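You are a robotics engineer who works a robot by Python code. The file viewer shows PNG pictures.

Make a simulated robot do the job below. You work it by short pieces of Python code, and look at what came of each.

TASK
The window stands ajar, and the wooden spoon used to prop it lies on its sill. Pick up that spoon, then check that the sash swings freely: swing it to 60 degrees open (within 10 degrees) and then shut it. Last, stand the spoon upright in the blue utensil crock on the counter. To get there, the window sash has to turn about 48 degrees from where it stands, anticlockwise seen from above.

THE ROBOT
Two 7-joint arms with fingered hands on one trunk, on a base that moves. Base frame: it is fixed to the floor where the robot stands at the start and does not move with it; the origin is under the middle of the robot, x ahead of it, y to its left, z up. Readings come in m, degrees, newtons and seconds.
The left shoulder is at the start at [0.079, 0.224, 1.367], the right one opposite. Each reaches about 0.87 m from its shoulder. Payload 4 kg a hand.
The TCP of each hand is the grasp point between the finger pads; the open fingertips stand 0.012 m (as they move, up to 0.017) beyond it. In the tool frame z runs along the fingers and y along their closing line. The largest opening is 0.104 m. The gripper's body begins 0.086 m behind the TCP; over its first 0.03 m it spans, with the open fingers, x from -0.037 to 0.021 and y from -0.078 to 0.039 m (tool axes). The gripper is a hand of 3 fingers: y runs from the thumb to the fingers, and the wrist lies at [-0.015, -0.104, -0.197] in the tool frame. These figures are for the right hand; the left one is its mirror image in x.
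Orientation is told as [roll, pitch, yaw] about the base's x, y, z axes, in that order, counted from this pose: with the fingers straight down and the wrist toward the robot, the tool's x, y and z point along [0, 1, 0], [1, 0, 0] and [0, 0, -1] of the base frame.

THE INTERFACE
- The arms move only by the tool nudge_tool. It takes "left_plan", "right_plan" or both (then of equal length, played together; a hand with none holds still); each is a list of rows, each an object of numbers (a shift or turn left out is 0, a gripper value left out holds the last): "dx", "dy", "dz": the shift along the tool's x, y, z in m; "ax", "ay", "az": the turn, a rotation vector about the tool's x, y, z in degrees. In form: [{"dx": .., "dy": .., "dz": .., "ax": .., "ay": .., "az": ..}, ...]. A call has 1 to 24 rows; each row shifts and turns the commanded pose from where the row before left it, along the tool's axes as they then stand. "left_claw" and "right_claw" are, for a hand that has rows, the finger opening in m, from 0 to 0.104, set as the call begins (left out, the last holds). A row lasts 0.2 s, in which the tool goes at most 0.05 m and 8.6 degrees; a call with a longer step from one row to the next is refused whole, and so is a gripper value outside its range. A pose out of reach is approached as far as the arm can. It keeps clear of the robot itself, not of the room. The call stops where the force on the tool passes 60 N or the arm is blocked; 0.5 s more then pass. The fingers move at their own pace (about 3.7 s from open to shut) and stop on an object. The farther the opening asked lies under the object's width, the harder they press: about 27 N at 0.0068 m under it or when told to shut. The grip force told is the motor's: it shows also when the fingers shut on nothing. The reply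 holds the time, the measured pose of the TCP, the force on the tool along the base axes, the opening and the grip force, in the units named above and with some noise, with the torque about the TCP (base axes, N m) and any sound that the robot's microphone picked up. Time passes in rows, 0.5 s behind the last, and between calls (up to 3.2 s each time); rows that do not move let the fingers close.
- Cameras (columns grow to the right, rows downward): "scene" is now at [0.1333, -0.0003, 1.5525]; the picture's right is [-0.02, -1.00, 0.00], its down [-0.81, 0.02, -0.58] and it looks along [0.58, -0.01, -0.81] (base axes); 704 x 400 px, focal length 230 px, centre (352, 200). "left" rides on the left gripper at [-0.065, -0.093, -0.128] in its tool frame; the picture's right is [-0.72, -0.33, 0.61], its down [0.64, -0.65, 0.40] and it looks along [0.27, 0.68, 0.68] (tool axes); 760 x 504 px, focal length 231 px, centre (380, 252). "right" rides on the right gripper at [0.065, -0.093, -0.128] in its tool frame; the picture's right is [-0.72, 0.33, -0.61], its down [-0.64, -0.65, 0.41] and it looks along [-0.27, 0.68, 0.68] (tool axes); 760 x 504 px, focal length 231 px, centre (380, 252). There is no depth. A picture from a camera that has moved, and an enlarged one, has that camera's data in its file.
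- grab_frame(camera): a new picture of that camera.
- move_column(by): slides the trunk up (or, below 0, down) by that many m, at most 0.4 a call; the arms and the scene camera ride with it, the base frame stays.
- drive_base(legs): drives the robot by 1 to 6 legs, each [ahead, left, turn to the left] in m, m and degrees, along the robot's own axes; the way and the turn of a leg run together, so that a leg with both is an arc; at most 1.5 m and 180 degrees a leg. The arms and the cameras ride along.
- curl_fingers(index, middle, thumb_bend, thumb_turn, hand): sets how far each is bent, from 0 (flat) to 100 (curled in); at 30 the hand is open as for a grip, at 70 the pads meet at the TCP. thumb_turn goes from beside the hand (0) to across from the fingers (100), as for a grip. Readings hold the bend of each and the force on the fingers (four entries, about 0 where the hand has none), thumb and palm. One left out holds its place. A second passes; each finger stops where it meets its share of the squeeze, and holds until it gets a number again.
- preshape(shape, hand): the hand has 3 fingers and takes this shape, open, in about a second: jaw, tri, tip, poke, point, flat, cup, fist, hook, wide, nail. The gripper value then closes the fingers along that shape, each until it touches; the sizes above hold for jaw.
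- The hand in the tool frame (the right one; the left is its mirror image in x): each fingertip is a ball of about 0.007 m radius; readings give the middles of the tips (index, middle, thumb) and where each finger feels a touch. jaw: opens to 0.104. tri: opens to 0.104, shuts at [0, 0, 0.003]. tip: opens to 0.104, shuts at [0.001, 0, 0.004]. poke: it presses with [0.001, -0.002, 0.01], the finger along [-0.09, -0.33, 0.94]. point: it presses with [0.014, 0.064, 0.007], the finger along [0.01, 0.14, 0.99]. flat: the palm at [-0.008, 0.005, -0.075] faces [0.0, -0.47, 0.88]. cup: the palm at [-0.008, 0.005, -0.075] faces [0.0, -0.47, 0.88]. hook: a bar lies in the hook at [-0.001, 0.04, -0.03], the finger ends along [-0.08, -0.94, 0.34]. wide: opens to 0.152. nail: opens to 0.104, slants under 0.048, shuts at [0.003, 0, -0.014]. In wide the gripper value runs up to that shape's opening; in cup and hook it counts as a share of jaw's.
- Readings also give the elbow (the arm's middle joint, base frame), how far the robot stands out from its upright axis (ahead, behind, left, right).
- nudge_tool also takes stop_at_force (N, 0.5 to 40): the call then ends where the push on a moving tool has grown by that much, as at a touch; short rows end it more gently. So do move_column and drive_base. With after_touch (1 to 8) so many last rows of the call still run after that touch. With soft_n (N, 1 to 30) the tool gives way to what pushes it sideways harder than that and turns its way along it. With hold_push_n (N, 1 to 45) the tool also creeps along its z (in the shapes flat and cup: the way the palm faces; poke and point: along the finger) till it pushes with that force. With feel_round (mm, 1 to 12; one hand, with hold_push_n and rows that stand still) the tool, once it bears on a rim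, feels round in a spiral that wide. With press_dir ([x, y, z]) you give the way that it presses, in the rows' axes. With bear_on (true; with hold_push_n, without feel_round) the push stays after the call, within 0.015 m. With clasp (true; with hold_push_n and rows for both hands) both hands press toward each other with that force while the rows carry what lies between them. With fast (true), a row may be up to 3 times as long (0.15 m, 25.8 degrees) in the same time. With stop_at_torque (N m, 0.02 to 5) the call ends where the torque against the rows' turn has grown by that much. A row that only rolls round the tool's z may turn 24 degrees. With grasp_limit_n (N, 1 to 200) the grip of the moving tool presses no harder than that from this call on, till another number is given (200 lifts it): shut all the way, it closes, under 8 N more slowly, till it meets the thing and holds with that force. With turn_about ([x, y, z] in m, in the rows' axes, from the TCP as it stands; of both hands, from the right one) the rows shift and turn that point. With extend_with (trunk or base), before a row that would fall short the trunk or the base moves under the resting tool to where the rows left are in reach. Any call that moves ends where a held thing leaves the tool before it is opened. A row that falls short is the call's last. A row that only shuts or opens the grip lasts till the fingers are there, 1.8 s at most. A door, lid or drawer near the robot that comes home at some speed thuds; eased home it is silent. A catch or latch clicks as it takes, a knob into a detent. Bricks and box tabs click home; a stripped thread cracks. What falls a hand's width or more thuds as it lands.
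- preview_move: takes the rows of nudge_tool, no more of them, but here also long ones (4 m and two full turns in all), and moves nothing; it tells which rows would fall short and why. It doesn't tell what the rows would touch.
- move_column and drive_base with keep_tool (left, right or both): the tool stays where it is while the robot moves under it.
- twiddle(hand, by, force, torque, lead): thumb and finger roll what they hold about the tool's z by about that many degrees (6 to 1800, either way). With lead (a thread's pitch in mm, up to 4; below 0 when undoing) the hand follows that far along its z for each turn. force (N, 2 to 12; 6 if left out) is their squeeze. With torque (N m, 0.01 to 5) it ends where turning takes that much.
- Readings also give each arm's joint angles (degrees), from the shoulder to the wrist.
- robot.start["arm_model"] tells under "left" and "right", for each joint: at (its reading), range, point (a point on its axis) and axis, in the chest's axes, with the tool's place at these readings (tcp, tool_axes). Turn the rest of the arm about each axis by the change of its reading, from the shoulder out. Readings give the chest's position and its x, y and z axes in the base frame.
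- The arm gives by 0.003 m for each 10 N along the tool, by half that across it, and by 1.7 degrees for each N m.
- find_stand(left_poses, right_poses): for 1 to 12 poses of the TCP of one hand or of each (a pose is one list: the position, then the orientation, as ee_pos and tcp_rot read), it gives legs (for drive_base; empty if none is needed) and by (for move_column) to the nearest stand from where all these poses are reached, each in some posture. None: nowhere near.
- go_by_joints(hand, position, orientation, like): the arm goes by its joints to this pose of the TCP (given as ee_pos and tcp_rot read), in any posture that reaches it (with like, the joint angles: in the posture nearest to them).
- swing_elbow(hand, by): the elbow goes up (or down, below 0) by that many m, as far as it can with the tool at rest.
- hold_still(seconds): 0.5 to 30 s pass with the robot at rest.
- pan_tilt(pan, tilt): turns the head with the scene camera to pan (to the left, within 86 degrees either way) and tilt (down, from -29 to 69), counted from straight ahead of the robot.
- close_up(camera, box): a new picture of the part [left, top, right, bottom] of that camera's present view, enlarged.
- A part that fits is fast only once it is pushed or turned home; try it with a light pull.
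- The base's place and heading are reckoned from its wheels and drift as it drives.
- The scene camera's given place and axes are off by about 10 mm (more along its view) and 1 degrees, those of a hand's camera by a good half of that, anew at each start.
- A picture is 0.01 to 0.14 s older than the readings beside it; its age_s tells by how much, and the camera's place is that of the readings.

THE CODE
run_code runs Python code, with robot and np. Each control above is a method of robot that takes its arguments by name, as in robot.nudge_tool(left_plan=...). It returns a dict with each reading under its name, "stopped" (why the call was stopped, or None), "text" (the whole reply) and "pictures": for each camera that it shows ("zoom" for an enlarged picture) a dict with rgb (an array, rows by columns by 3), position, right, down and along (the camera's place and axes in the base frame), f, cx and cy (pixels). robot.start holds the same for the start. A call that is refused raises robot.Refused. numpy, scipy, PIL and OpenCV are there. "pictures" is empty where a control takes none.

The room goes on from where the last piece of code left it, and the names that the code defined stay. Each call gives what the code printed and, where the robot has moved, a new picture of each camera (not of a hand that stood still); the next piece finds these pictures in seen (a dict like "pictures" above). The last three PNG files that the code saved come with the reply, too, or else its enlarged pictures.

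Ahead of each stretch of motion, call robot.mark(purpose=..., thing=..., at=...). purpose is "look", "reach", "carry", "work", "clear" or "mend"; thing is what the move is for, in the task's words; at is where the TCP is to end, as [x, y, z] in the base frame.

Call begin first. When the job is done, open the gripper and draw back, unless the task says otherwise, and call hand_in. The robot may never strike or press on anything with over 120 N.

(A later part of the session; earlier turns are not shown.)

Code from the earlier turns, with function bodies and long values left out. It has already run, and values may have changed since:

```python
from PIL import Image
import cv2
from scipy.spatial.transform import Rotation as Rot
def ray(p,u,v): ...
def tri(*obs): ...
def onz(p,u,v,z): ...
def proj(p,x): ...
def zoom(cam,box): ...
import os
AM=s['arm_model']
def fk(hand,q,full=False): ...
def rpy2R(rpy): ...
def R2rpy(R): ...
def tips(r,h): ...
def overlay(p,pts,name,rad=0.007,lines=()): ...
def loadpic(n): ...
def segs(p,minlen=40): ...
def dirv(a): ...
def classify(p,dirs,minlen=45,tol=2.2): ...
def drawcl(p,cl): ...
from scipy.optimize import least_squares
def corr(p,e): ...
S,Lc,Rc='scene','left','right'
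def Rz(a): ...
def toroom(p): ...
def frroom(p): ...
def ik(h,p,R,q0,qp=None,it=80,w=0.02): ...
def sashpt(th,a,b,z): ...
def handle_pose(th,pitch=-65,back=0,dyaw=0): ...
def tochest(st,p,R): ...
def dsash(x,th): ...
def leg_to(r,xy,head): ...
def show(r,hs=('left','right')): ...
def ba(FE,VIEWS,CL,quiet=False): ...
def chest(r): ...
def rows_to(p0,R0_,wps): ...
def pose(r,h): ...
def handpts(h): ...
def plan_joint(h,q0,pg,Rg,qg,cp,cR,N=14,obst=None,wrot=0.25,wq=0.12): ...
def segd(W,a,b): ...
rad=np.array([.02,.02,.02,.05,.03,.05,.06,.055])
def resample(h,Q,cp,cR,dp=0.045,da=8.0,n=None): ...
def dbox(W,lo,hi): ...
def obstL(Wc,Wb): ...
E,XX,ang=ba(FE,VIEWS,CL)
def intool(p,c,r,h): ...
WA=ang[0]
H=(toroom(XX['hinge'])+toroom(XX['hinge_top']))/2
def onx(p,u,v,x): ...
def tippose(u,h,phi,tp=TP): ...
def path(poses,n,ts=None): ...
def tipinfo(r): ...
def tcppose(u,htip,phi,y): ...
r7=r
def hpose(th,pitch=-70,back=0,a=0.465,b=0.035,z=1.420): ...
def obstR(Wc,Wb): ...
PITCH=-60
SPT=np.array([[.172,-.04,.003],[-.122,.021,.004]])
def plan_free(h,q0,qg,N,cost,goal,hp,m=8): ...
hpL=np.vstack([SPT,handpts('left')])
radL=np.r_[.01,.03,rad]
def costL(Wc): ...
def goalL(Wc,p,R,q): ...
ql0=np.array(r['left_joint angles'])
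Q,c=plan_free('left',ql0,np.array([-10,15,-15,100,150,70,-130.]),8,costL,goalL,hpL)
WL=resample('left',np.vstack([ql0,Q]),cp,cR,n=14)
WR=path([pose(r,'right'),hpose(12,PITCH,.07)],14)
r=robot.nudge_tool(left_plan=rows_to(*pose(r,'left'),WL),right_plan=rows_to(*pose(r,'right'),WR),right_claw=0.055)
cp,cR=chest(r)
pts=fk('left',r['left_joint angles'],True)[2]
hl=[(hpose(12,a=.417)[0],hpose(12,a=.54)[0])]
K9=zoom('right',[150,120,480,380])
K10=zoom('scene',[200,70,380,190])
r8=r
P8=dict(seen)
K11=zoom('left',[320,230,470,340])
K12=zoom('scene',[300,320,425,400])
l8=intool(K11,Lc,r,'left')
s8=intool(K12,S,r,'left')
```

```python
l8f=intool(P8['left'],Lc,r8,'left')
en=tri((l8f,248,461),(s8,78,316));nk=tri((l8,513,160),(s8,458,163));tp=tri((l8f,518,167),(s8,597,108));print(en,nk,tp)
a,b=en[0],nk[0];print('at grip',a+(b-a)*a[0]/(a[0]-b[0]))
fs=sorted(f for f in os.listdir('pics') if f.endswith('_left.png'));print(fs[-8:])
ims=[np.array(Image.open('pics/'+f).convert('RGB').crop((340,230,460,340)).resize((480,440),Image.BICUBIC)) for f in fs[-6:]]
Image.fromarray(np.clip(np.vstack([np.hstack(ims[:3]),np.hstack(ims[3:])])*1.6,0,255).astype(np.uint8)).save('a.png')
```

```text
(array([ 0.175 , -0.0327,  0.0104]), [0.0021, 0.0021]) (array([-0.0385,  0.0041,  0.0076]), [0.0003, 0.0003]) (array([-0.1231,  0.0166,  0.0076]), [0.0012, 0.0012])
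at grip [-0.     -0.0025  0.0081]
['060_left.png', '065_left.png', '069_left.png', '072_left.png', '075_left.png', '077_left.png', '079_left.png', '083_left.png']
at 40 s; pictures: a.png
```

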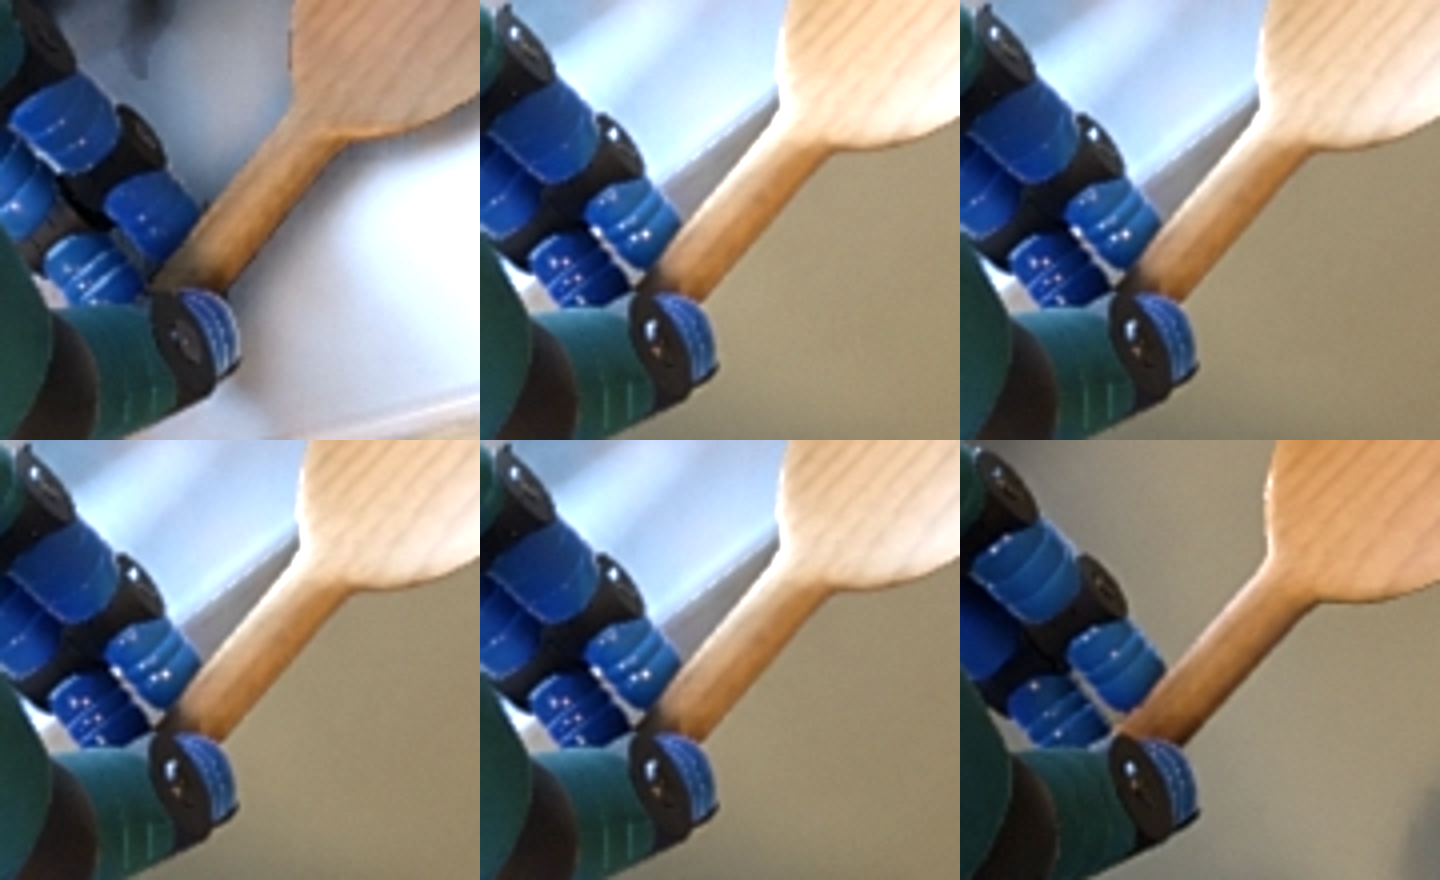

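```python
from scipy.ndimage import map_coordinates
def shaftline(rgb,cam,guess,xs):
    f=rgb.astype(float);m=(f[...,0]-f[...,2])/(f.sum(2)+10)
    g=f.sum(2);out=[]
    for x in xs:
        a,b=guess;P=a+(b-a)*(x-a[0])/(b[0]-a[0]);u=proj(cam,P);t=proj(cam,P+(b-a)*.1)-u;t/=np.linalg.norm(t);n=np.array([-t[1],t[0]])
        w=.0065*cam['f']/((P-cam['position'])@cam['along']);ss=np.arange(-2.1*w,2.1*w,.1);pts=u+np.outer(ss,n)-.5
        pr_=np.array([map_coordinates(f[...,c],[pts[:,1],pts[:,0]],order=3) for c in range(3)]);gr=np.linalg.norm(np.gradient(pr_,axis=1),axis=0)
        i=np.argmax(gr*(ss<-.1*w));j=np.argmax(gr*(ss>.1*w));out.append((u+n*(ss[i]+ss[j])/2,(ss[j]-ss[i])/w*.0065))
    return out
for nm,ym,gs in (('069',.0004,((250,477),(419,260))),('072',-.001,((245,471),(421,263))),('083',-.00125,((248,461),(423,266)))):
    rgb=np.array(Image.open(f'pics/{nm}_left.png').convert('RGB'))
    o=shaftline(rgb,l8f,[onz(l8f,*g,.006) for g in gs],[-.028,-.025,-.022,-.019,-.016,.08,.1,.12,.14,.15])
    D=np.array([ray(l8f,*u)[1] for u,w in o]);n=np.linalg.svd(D)[2][-1];c=l8f['position']
    z=lambda y:(n@c-n[1]*y)/n[2]
    print(nm,'z at y=0',round(z(0),4),'at tips mid',round(z(ym),4),'widths',np.round([w for u,w in o],4),(D@n*231).round(1))
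```

```text
069 z at y=0 0.0082 at tips mid 0.0087 widths [0.0068 0.0116 0.012  0.0116 0.0118 0.0173 0.0124 0.0127 0.0127 0.0128] [ 2.6 -0.7 -0.3 -0.6 -0.5 -2.5  0.4  0.6  0.5  0.6]
072 z at y=0 0.0096 at tips mid 0.0083 widths [0.0113 0.0113 0.0113 0.0114 0.0113 0.0125 0.0126 0.0128 0.0078 0.0081] [ 0.2  0.2  0.   0.1  0.  -0.7 -0.9 -1.   1.3  1. ]
083 z at y=0 0.011 at tips mid 0.0093 widths [0.0109 0.0109 0.011  0.0109 0.0095 0.0122 0.0123 0.0123 0.0127 0.0126] [-0.3 -0.2 -0.2 -0.1  0.8 -0.1 -0.   0.   0.  -0.1]
at 40 s; pictures: none, as the robot has not moved
```

```python
def crop(nm): return np.array(Image.open(f'pics/{nm}_left.png').convert('RGB').crop((350,255,430,335)).resize((640,640),Image.LANCZOS)).astype(float)
ims=[crop(n) for n in ('069','072','083')]
out=[]
for im in ims:
    im=np.clip(255*(im/255)**.55,0,255).astype(np.uint8).copy()
    for k in range(0,640,80): im[k,:]=(255,255,0);im[:,k]=(255,255,0)
    out.append(im)
Image.fromarray(np.hstack(out)).save('a.png')
print(r7['left_bend'],r8['left_bend'])
for i in range(4):
    g=robot.grab_frame(camera='left');print({k:v for k,v in g.items() if k in('time_s','left_width','left_touch','left_fingertips')})
```

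```text
[69.0, 70.0, 66.0, 100.0] [70.0, 70.0, 66.0, 100.0]
{}
{}
{}
{}
at 40 s; pictures: a.png
```

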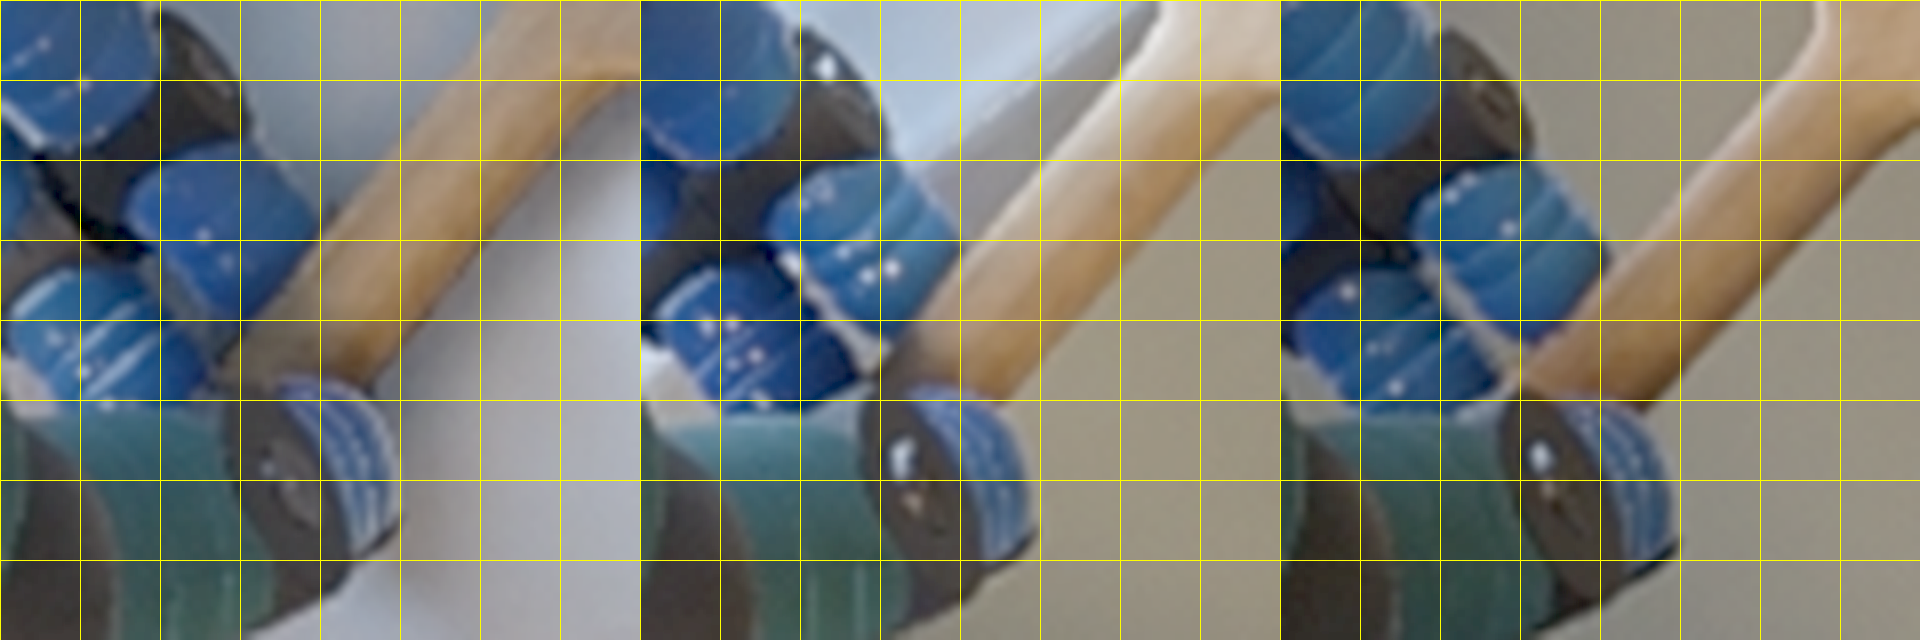

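```python
def gripcheck(r):
    g=robot.grab_frame(camera='left')['pictures']['left']
    print('left w',r['left_width'],r['left_finger forces'],r.get('left_touch'),r['left_fingertips'])
    im=np.array(Image.fromarray(g['rgb']).crop((350,255,430,335)).resize((640,640),Image.LANCZOS)).astype(float)
    im=np.clip(255*(im/255)**.55,0,255).astype(np.uint8).copy()
    for k in range(0,640,80): im[k,:]=(255,255,0);im[:,k]=(255,255,0)
    out.append(im);Image.fromarray(np.hstack(out[-3:])).save('g.png')
HZ=1.419
W=path([pose(r,'right'),hpose(12,PITCH,.002,z=HZ)],5)
r=robot.nudge_tool(right_plan=rows_to(*pose(r,'right'),W),right_claw=0.034);show(r,('right',));print(W[-1][0])
gripcheck(r)
K9=zoom('right',[200,160,480,380]);overlay(corr(K9,E['right']),list(tips(r,'right')),'a.png',lines=hl);
```

```text
t 42.1 stopped None base [-0.2657, -0.0768, 7.3] chest [-0.2617, -0.0794, 1.2643]
right [0.2619, 0.2026, 1.4208] [0.1, -59.9, 40.7] F [-0.6, -0.6, -0.2] M [0.02, 0.03, -0.01] w 0.0338 g 0.1 ff [0.0, 0.0, 0.0, 0.1, 0.0, 0.0] q [117.5, 35.5, -79.8, 105.6, 17.5, -60.3, 102.6]
left_touch [[-0.0056, 0.0048, 0.0037], [0.01, 0.0017, 0.0044], [-0.0003, -0.006, 0.0041]]
right joints allow a turn about the tool's z of [120.0, -180.0]
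[0.2632 0.2027 1.42  ]
left w 0.0082 [5.8, 6.2, 0.1, 0.1, 11.9, 0.0] [[-0.0056, 0.0048, 0.0037], [0.01, 0.0017, 0.0044], [-0.0003, -0.006, 0.0041]] [[-0.0062, 0.0092, 0.0025], [0.0099, 0.0071, 0.0037], [-0.0017, -0.0109, 0.0027]]
at 42 s; pictures: scene, right, g.png, a.png
```

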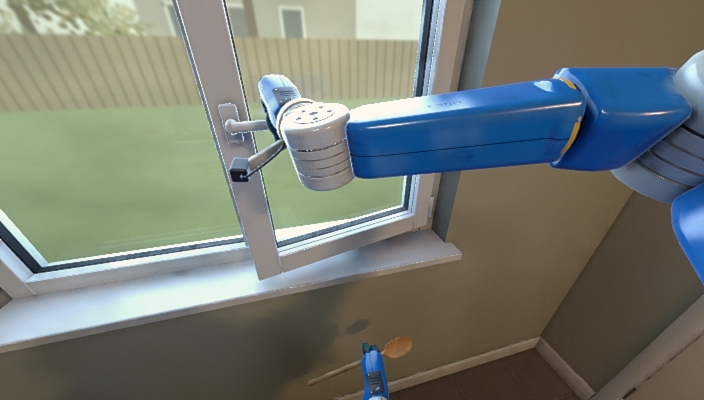

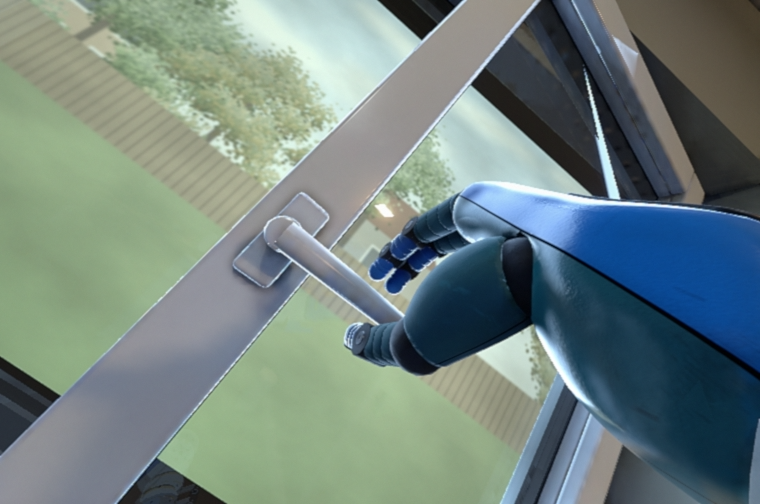

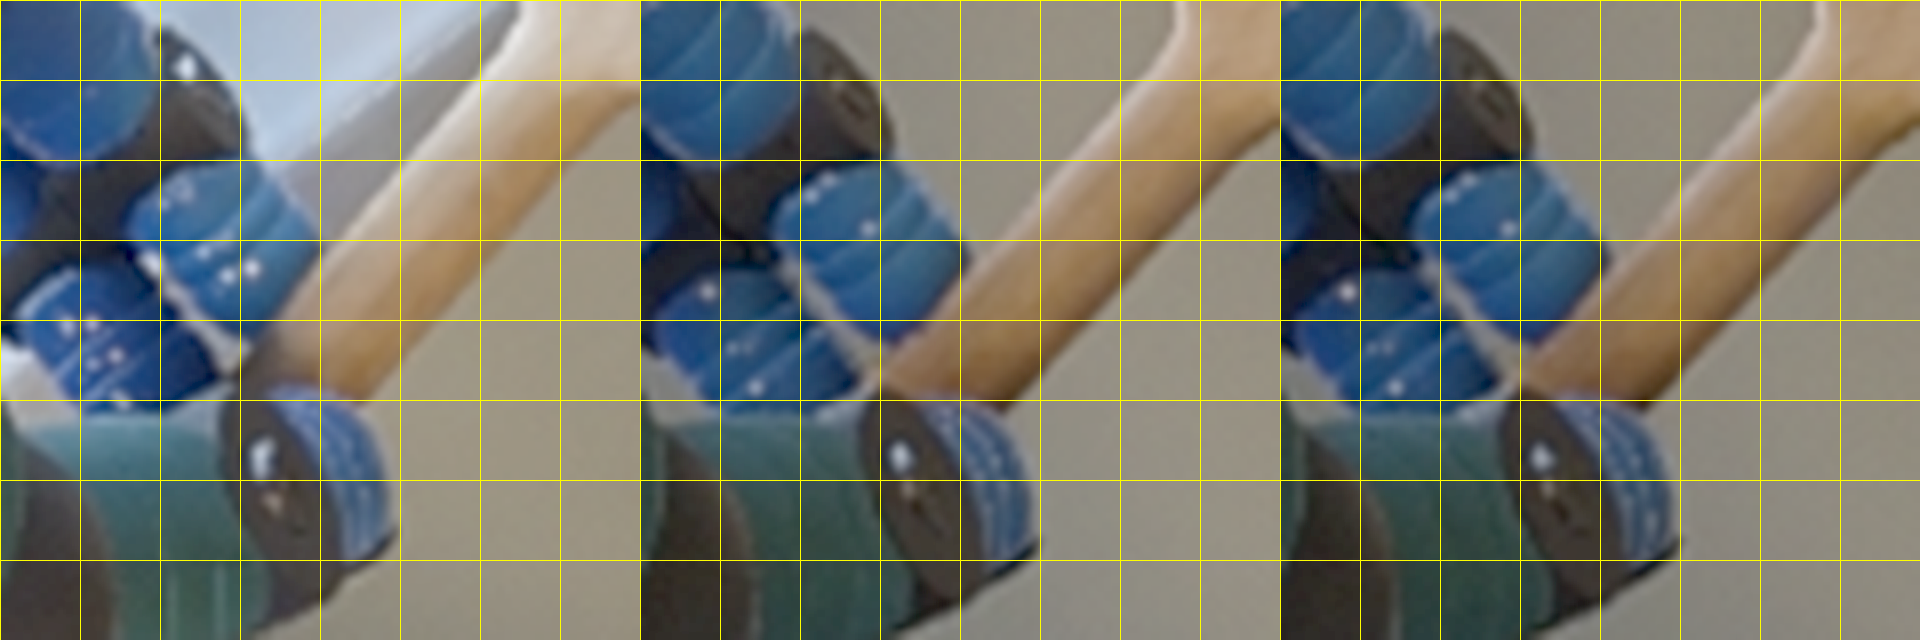

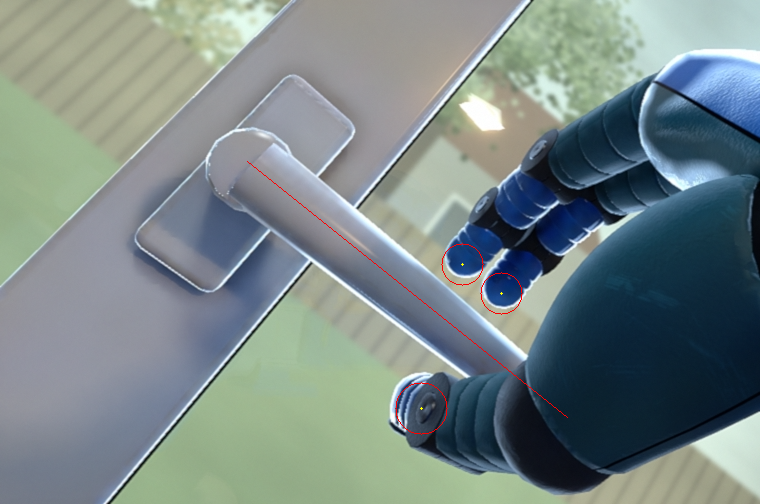

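```python
W=path([pose(r,'right'),hpose(12,PITCH,-.001,z=1.418)],5)
r=robot.nudge_tool(right_plan=rows_to(*pose(r,'right'),W),right_claw=0.0,grasp_limit_n=20);show(r,('right',));print(W[-1][0],r['right_fingertips'])
print('left',r['left_width'],r['left_finger forces'])
K9=zoom('right',[200,160,480,380])
```

```text
t 43.6 stopped None base [-0.2657, -0.0768, 7.3] chest [-0.2609, -0.0786, 1.2637]
right [0.2663, 0.2057, 1.4139] [0.1, -59.7, 40.6] F [1.7, 0.9, -0.3] M [0.03, -0.03, -0.03] w 0.0096 g 20.1 ff [7.9, 2.3, 0.0, 0.0, 12.5, 0.0] q [116.8, 34.9, -80.1, 104.9, 16.7, -60.0, 102.8]
left_touch [[-0.0053, 0.0039, 0.0037], [0.0103, 0.0024, 0.005], [-0.0003, -0.006, 0.0052]]
right_touch [[0.0059, 0.0053, -0.0034], [-0.0105, 0.0048, -0.0019], [-0.0003, -0.0083, -0.0037]]
right joints allow a turn about the tool's z of [120.0, -170.0]
[0.2652 0.2044 1.4175] [[0.0059, 0.0066, 0.0025], [-0.0104, 0.0081, 0.0025], [-0.0003, -0.0109, 0.002]]
left 0.0082 [5.6, 6.3, 0.1, 0.0, 12.0, 0.0]
at 44 s; pictures: scene, right, 095_zoom.png
```

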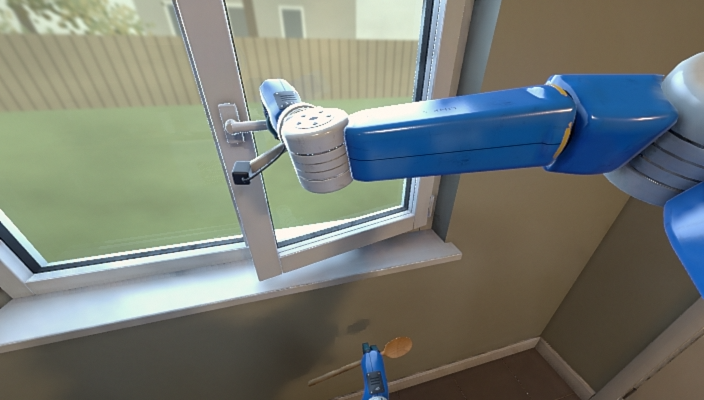

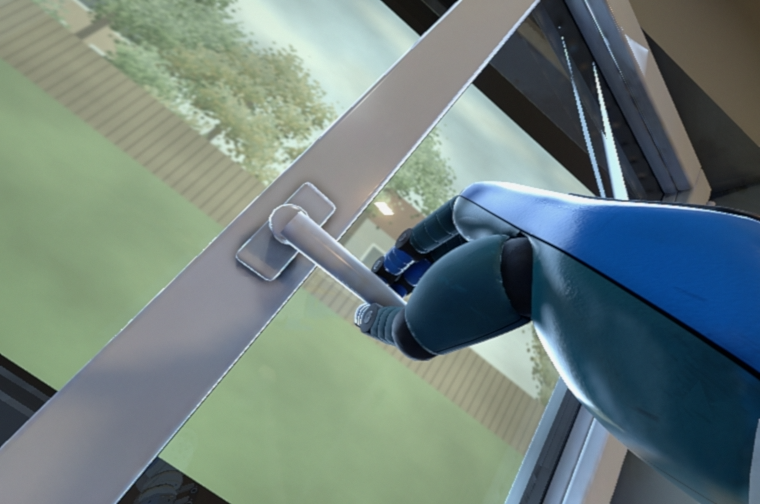

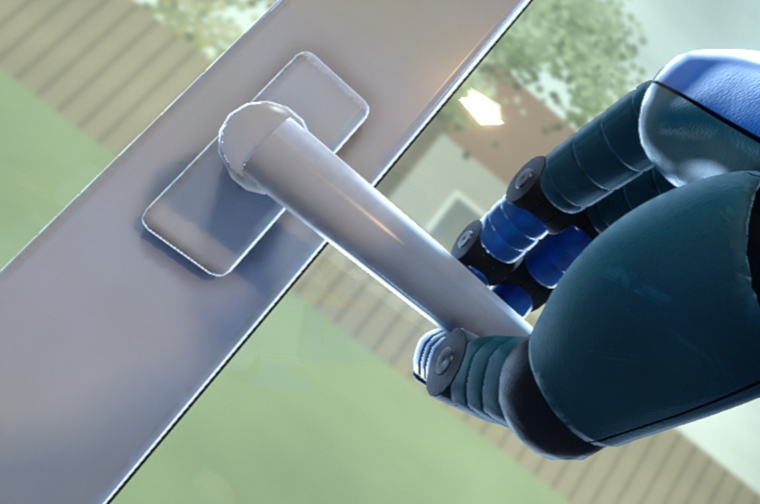

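```python
HB=frroom(H);r9=r;PG=pose(r,'right')
def swing(P,d): return HB+Rz(d)@(P[0]-HB),Rz(d)@P[1]
ease=lambda n:(1-np.cos(np.pi*np.arange(1,n+1)/n))/2
W=[swing(PG,48*k) for k in ease(24)]
rows=rows_to(*PG,W);pv=robot.preview_move(right_plan=rows);print(pv['text'])
if pv['text'].startswith('every'):
    robot.mark(purpose='work',thing='window sash',at=[float(v) for v in W[-1][0]])
    r=robot.nudge_tool(right_plan=rows);show(r);print(W[-1][0],R2rpy(W[-1][1]),r['right_elbow'])
```

```text
every row is in reach
right fingertips at the last pose, as now bent (base frame): [[0.123, -0.143, 1.419], [0.14, -0.142, 1.42], [0.129, -0.153, 1.404]]
t 48.8 stopped None base [-0.2657, -0.0768, 7.3] chest [-0.2615, -0.0818, 1.2631]
left [0.2174, -0.0002, 0.8202] [-2.9, -40.6, 25.8] F [0.1, -0.3, -1.1] M [-0.02, 0.03, -0.02] w 0.0082 g 16.2 ff [5.8, 6.3, 0.0, 0.1, 12.1, 0.1] q [14.9, 14.3, -68.2, 92.9, 120.8, 85.7, -83.1]
right [0.1295, -0.1488, 1.4124] [-0.4, -60.3, 89.2] F [-1.9, -0.1, -5.0] M [0.07, 0.01, -0.01] w 0.0069 g 20.0 ff [10.6, 0.5, 0.0, 0.1, 18.0, 0.1] q [25.4, 97.5, 1.8, 125.9, 13.9, 36.8, 106.1]
left_touch [[-0.0072, 0.0055, 0.0044], [0.0103, 0.0019, 0.005], [0.0004, -0.0059, 0.0033]]
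right_touch [[0.0039, 0.0047, -0.0067], [-0.0099, 0.0026, -0.0043], [-0.0005, -0.0081, -0.0082]]
right joints allow a turn about the tool's z of [30.0, -350.0]
[ 0.1295 -0.1481  1.4139] [  0.1 -59.7  88.6] [-0.0684, -0.5952, 1.3256]
at 49 s; pictures: scene, right
```

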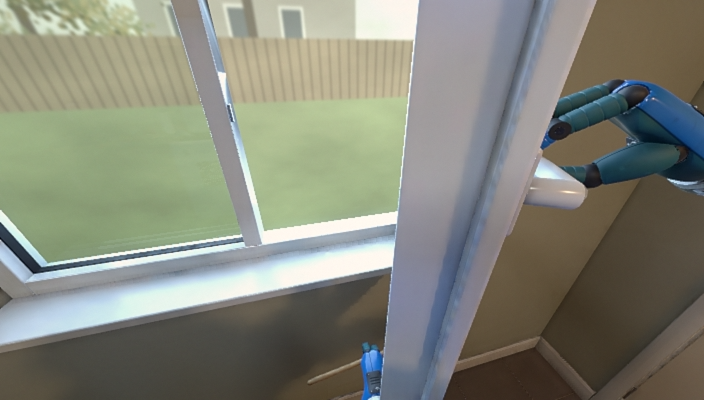

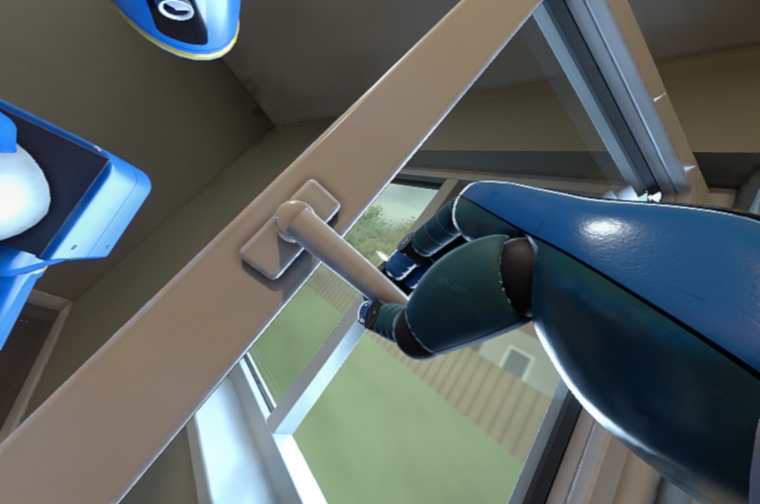

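```python
P9=dict(seen);gl=robot.grab_frame(camera='left')['pictures']['left']
def sw(x,d): return HB+Rz(d)@(np.array(x)-HB)
def sashlines(d): 
    fc=sw(XX['free_c'],d);return [(sw(XX['joint_h'],d),sw(XX['joint_h']*.4+XX['joint_f']*.6,d)),(fc+[0,0,.2],fc+[0,0,.55])]
overlay(corr(gl,E['left']),[],'a.png',lines=[sashlines(d)[0] for d in (38,48,58)])
overlay(corr(P9['scene'],E['scene']),[sw(XX['h_piv'],d) for d in (38,48,58)],'b.png',lines=sashlines(48)[1:]);
```

```text
at 49 s; pictures: a.png, b.png
```

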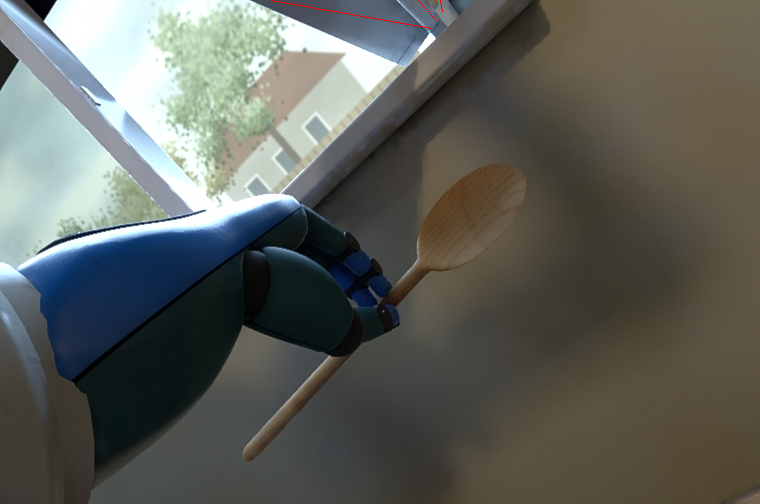

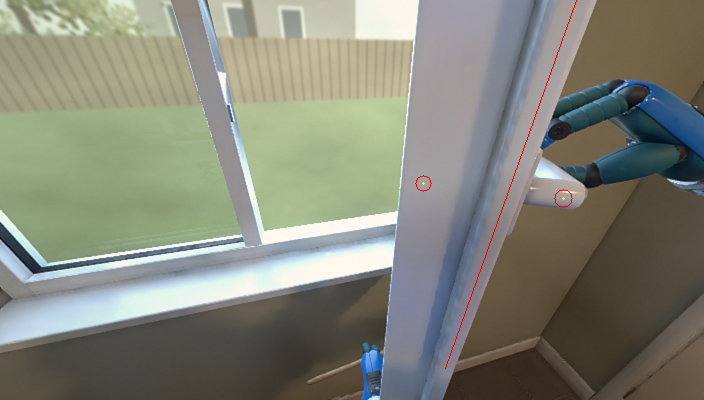

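```python
r10=r;PO=pose(r,'right')
W=[swing(PO,-57.5*k) for k in ease(24)];W=[(p-[0,0,.0008],R) for p,R in W]
rows=rows_to(*PO,W);pv=robot.preview_move(right_plan=rows);print(pv['text'])
if pv['text'].startswith('every'):
    robot.mark(purpose='work',thing='window sash',at=[float(v) for v in swing(PO,-61)[0]])
    r=robot.nudge_tool(right_plan=rows);show(r);print(W[-1][0],R2rpy(W[-1][1]),r['right_elbow'])
    K13=zoom('scene',[180,170,470,300])
    overlay(corr(K13,E['scene']),[sw(XX['free_c'],d) for d in (0,-4,-8,-12)],'a.png',rad=.002)
```

```text
every row is in reach
right fingertips at the last pose, as now bent (base frame): [[0.325, 0.261, 1.414], [0.332, 0.249, 1.415], [0.321, 0.253, 1.404]]
t 54.1 stopped None base [-0.2657, -0.0768, 7.3] chest [-0.2621, -0.0784, 1.2631]
left [0.2173, 0.0014, 0.8192] [-3.2, -40.5, 26.0] F [-0.7, -0.2, 0.4] M [0.02, -0.01, 0.0] w 0.0067 g 15.6 ff [5.9, 6.1, 0.1, 0.1, 12.6, 0.1] q [14.9, 14.2, -68.3, 92.8, 120.7, 85.7, -83.0]
right [0.3256, 0.2549, 1.41] [-0.6, -60.1, 32.2] F [0.6, -0.9, -0.4] M [0.11, -0.01, -0.03] w 0.0038 g 19.7 ff [9.1, 2.6, 0.1, 0.0, 16.7, 0.0] q [120.0, 21.4, -85.1, 84.0, 18.5, -60.8, 102.7]
left_touch [[-0.0051, 0.0039, 0.0037], [0.011, 0.0009, 0.0058], [0.0011, -0.007, 0.0046]]
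right_touch [[0.0105, 0.0077, -0.0124], [-0.0082, 0.0019, -0.0066], [0.0002, -0.0067, -0.01]]
right joints allow a turn about the tool's z of [50.0, -110.0]
[0.3248 0.2551 1.4116] [ -0.4 -60.3  31.7] [0.1195, -0.1972, 1.4452]
at 54 s; pictures: scene, right, a.png
```

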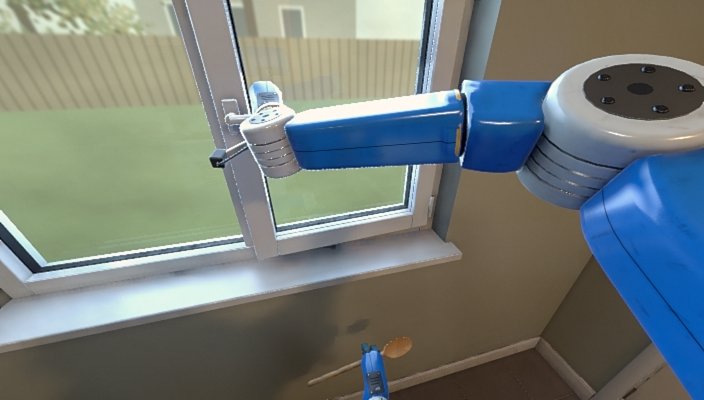

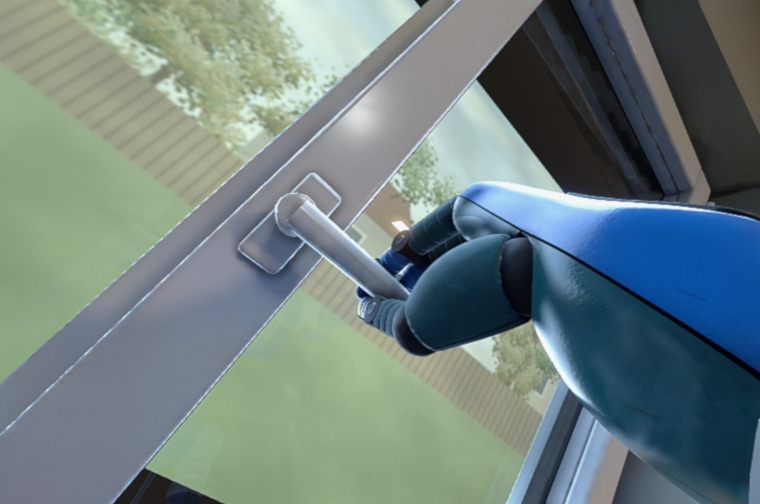

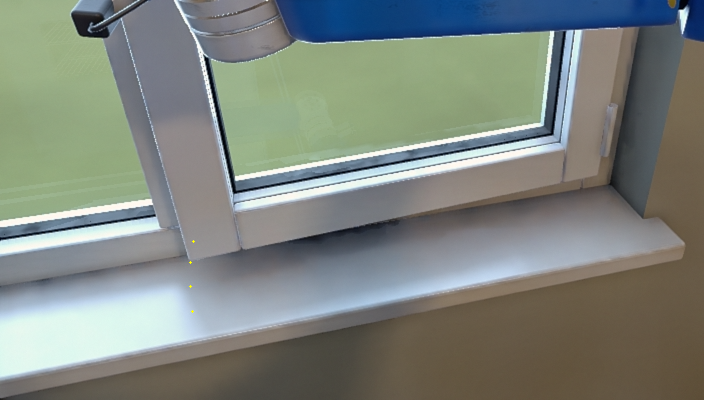

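```python
def gridcrop(rgb):
    im=np.array(Image.fromarray(rgb).crop((350,255,430,335)).resize((640,640),Image.LANCZOS)).astype(float)
    im=np.clip(255*(im/255)**.55,0,255).astype(np.uint8).copy()
    for k in range(0,640,80): im[k,:]=(255,255,0);im[:,k]=(255,255,0)
    return im
out.append(gridcrop(gl['rgb']));gripcheck(r)
K14=zoom('left',[320,230,470,340])
def gam(x): return np.clip(255*(x/255.)**.55,0,255).astype(np.uint8)
Image.fromarray(np.vstack([gam(K11['rgb']),gam(K14['rgb'])])).save('a.png')
def shift(A,B,box):
    x0,y0,x1,y1=box;a=cv2.GaussianBlur(gam(A),(0,0),1.2).astype(np.float32);b=cv2.GaussianBlur(gam(B),(0,0),1.2).astype(np.float32);m=25
    c=cv2.matchTemplate(b[y0-m:y1+m,x0-m:x1+m],a[y0:y1,x0:x1],cv2.TM_CCOEFF_NORMED);c2=cv2.resize(c,None,fx=8,fy=8,interpolation=cv2.INTER_CUBIC)
    j,i=np.unravel_index(c2.argmax(),c2.shape);return round((i+.5)/8-.5-m,1),round((j+.5)/8-.5-m,1),round(float(c.max()),2)
BOX={'neck':(440,100,580,240),'index':(250,130,340,280),'thumb':(300,345,410,450),'middle':(180,270,270,345)}
print({k:shift(K11['rgb'],K14['rgb'],b) for k,b in BOX.items()},K14['f'])
```

```text
left w 0.0067 [5.9, 6.1, 0.1, 0.1, 12.6, 0.1] [[-0.0051, 0.0039, 0.0037], [0.011, 0.0009, 0.0058], [0.0011, -0.007, 0.0046]] [[-0.0053, 0.0076, 0.0024], [0.0124, 0.005, 0.0033], [0.0006, -0.0122, 0.0028]]
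{'neck': (np.float64(-5.4), np.float64(3.3), 0.98), 'index': (np.float64(-3.8), np.float64(3.8), 0.98), 'thumb': (np.float64(1.2), np.float64(7.6), 0.97), 'middle': (np.float64(-4.7), np.float64(10.7), 0.91)} 1058.7
at 54 s; pictures: g.png, a.png
```

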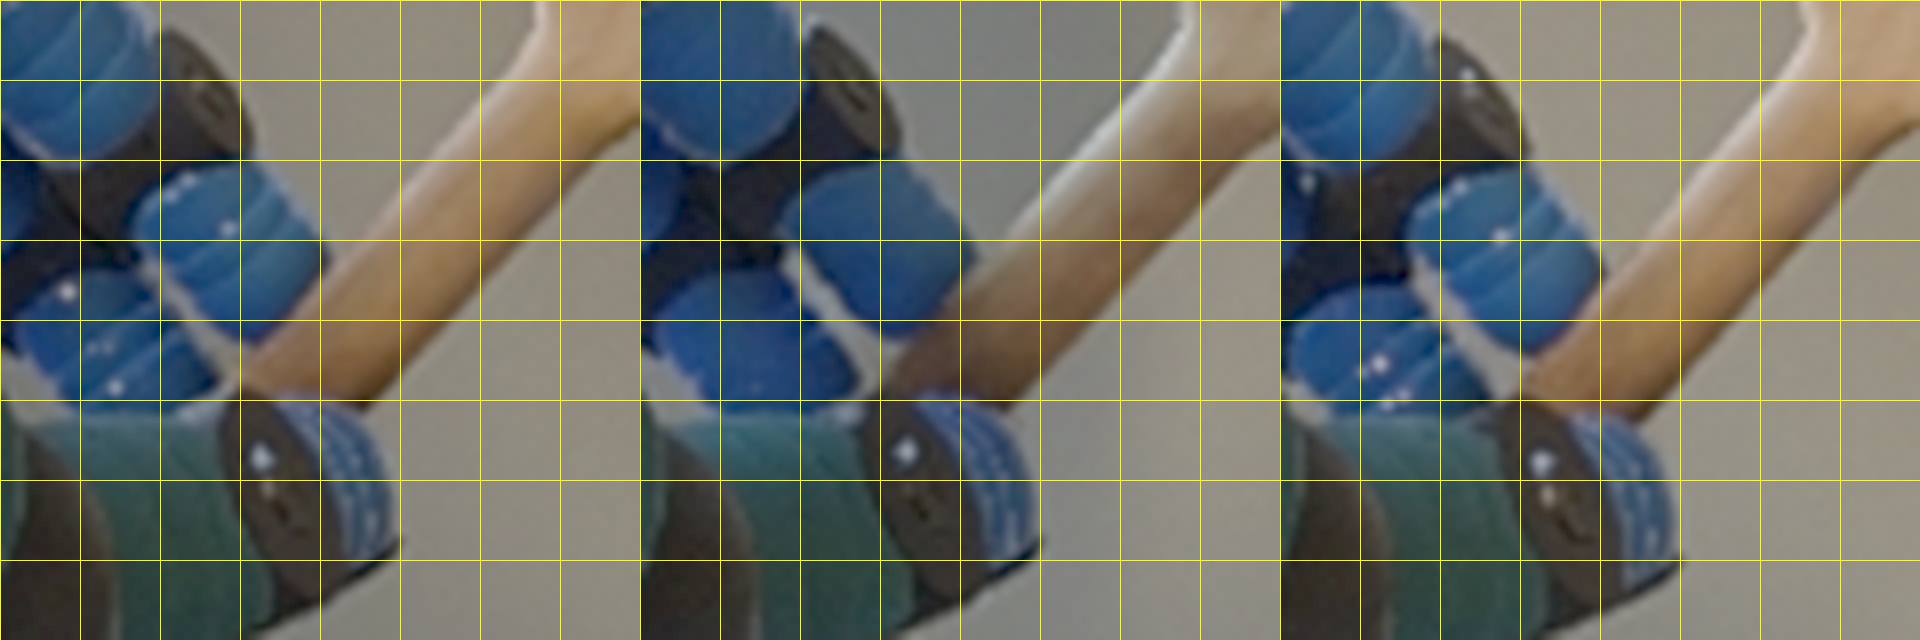

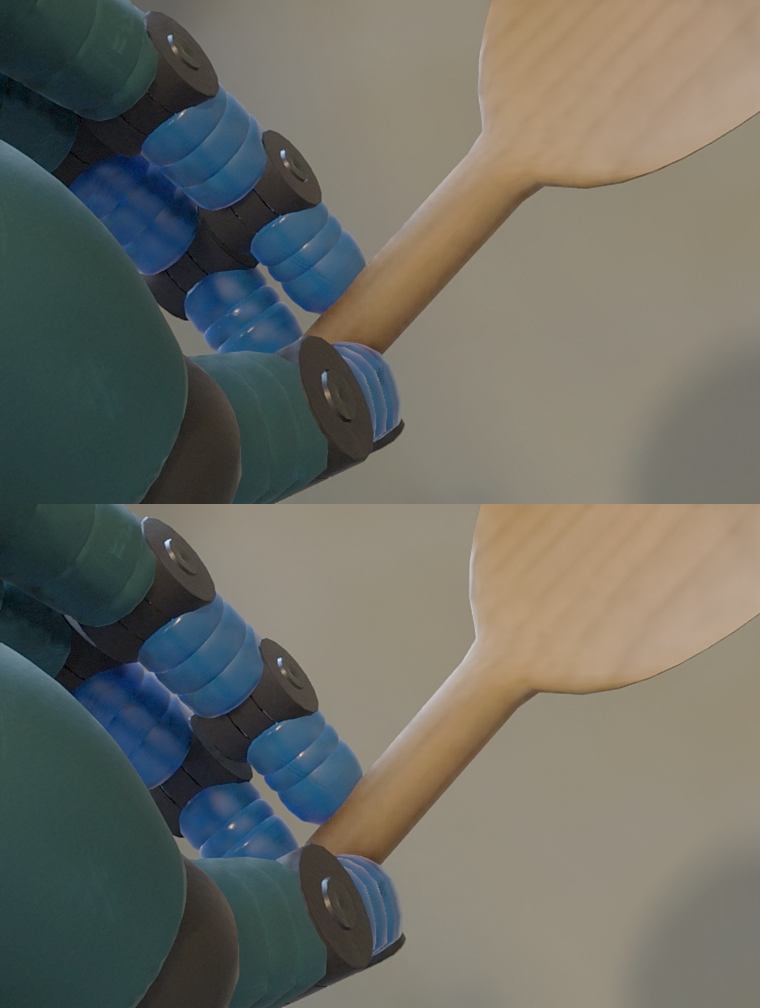

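```python
PC=pose(r,'right')
W=[swing(PC,-5.2*k/10) for k in range(1,11)]
rows=rows_to(*PC,W);pv=robot.preview_move(right_plan=rows);print(pv['text'])
if pv['text'].startswith('every'):
    r=robot.nudge_tool(right_plan=rows,stop_at_force=8);show(r);print(W[-1][0],R2rpy(W[-1][1]))
    K13=zoom('scene',[180,170,470,300])
    overlay(corr(K13,E['scene']),[sw(XX['free_c'],d) for d in (-8,-10,-12)],'a.png',rad=.002)
    K15=zoom('scene',[200,210,320,280])
    overlay(corr(K15,E['scene']),[sw(XX['free_c'],d) for d in (-8,-9,-10,-11,-12)],'b.png',rad=.0005)
```

```text
every row is in reach
right fingertips at the last pose, as now bent (base frame): [[0.359, 0.288, 1.413], [0.364, 0.27, 1.413], [0.357, 0.279, 1.406]]
t 56.8 stopped stopped in row 10 (right hand): the force on the tool changed by as much as was asked; the commanded pose now lies on the row's line, as far along as the tool got base [-0.2657, -0.0767, 7.3] chest [-0.2615, -0.0793, 1.2619]
left [0.2175, 0.0012, 0.8192] [-3.1, -40.5, 26.0] F [0.1, -0.2, -0.6] M [0.01, -0.01, 0.0] w 0.0064 g 16.1 ff [5.6, 6.7, 0.1, 0.0, 12.6, 0.0] q [14.9, 14.2, -68.3, 92.9, 120.7, 85.7, -83.1]
right [0.353, 0.2757, 1.4102] [-0.5, -60.2, 27.6] F [0.0, -3.6, -1.0] M [0.16, -0.03, -0.1] w 0.002 g 19.9 ff [9.5, 0.0, 0.0, 0.0, 13.0, 0.0] q [120.4, 14.2, -86.1, 71.5, 19.9, -59.9, 100.9]
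left_touch [[-0.0061, 0.0043, 0.0027], [0.0114, 0.0022, 0.0049], [0.0009, -0.0069, 0.0038]]
right_touch [[0.0132, 0.0062, -0.018], None, [0.0011, -0.0096, -0.0198]]
right joints allow a turn about the tool's z of [30.0, -70.0]
stopped in row 10 (right hand) the force on the tool changed by as much as was asked; the commanded pose now lies on the row's line, as far along as the tool got
[0.3611 0.2778 1.41  ] [ -0.6 -60.1  27. ]
at 57 s; pictures: scene, right, a.png, b.png
```

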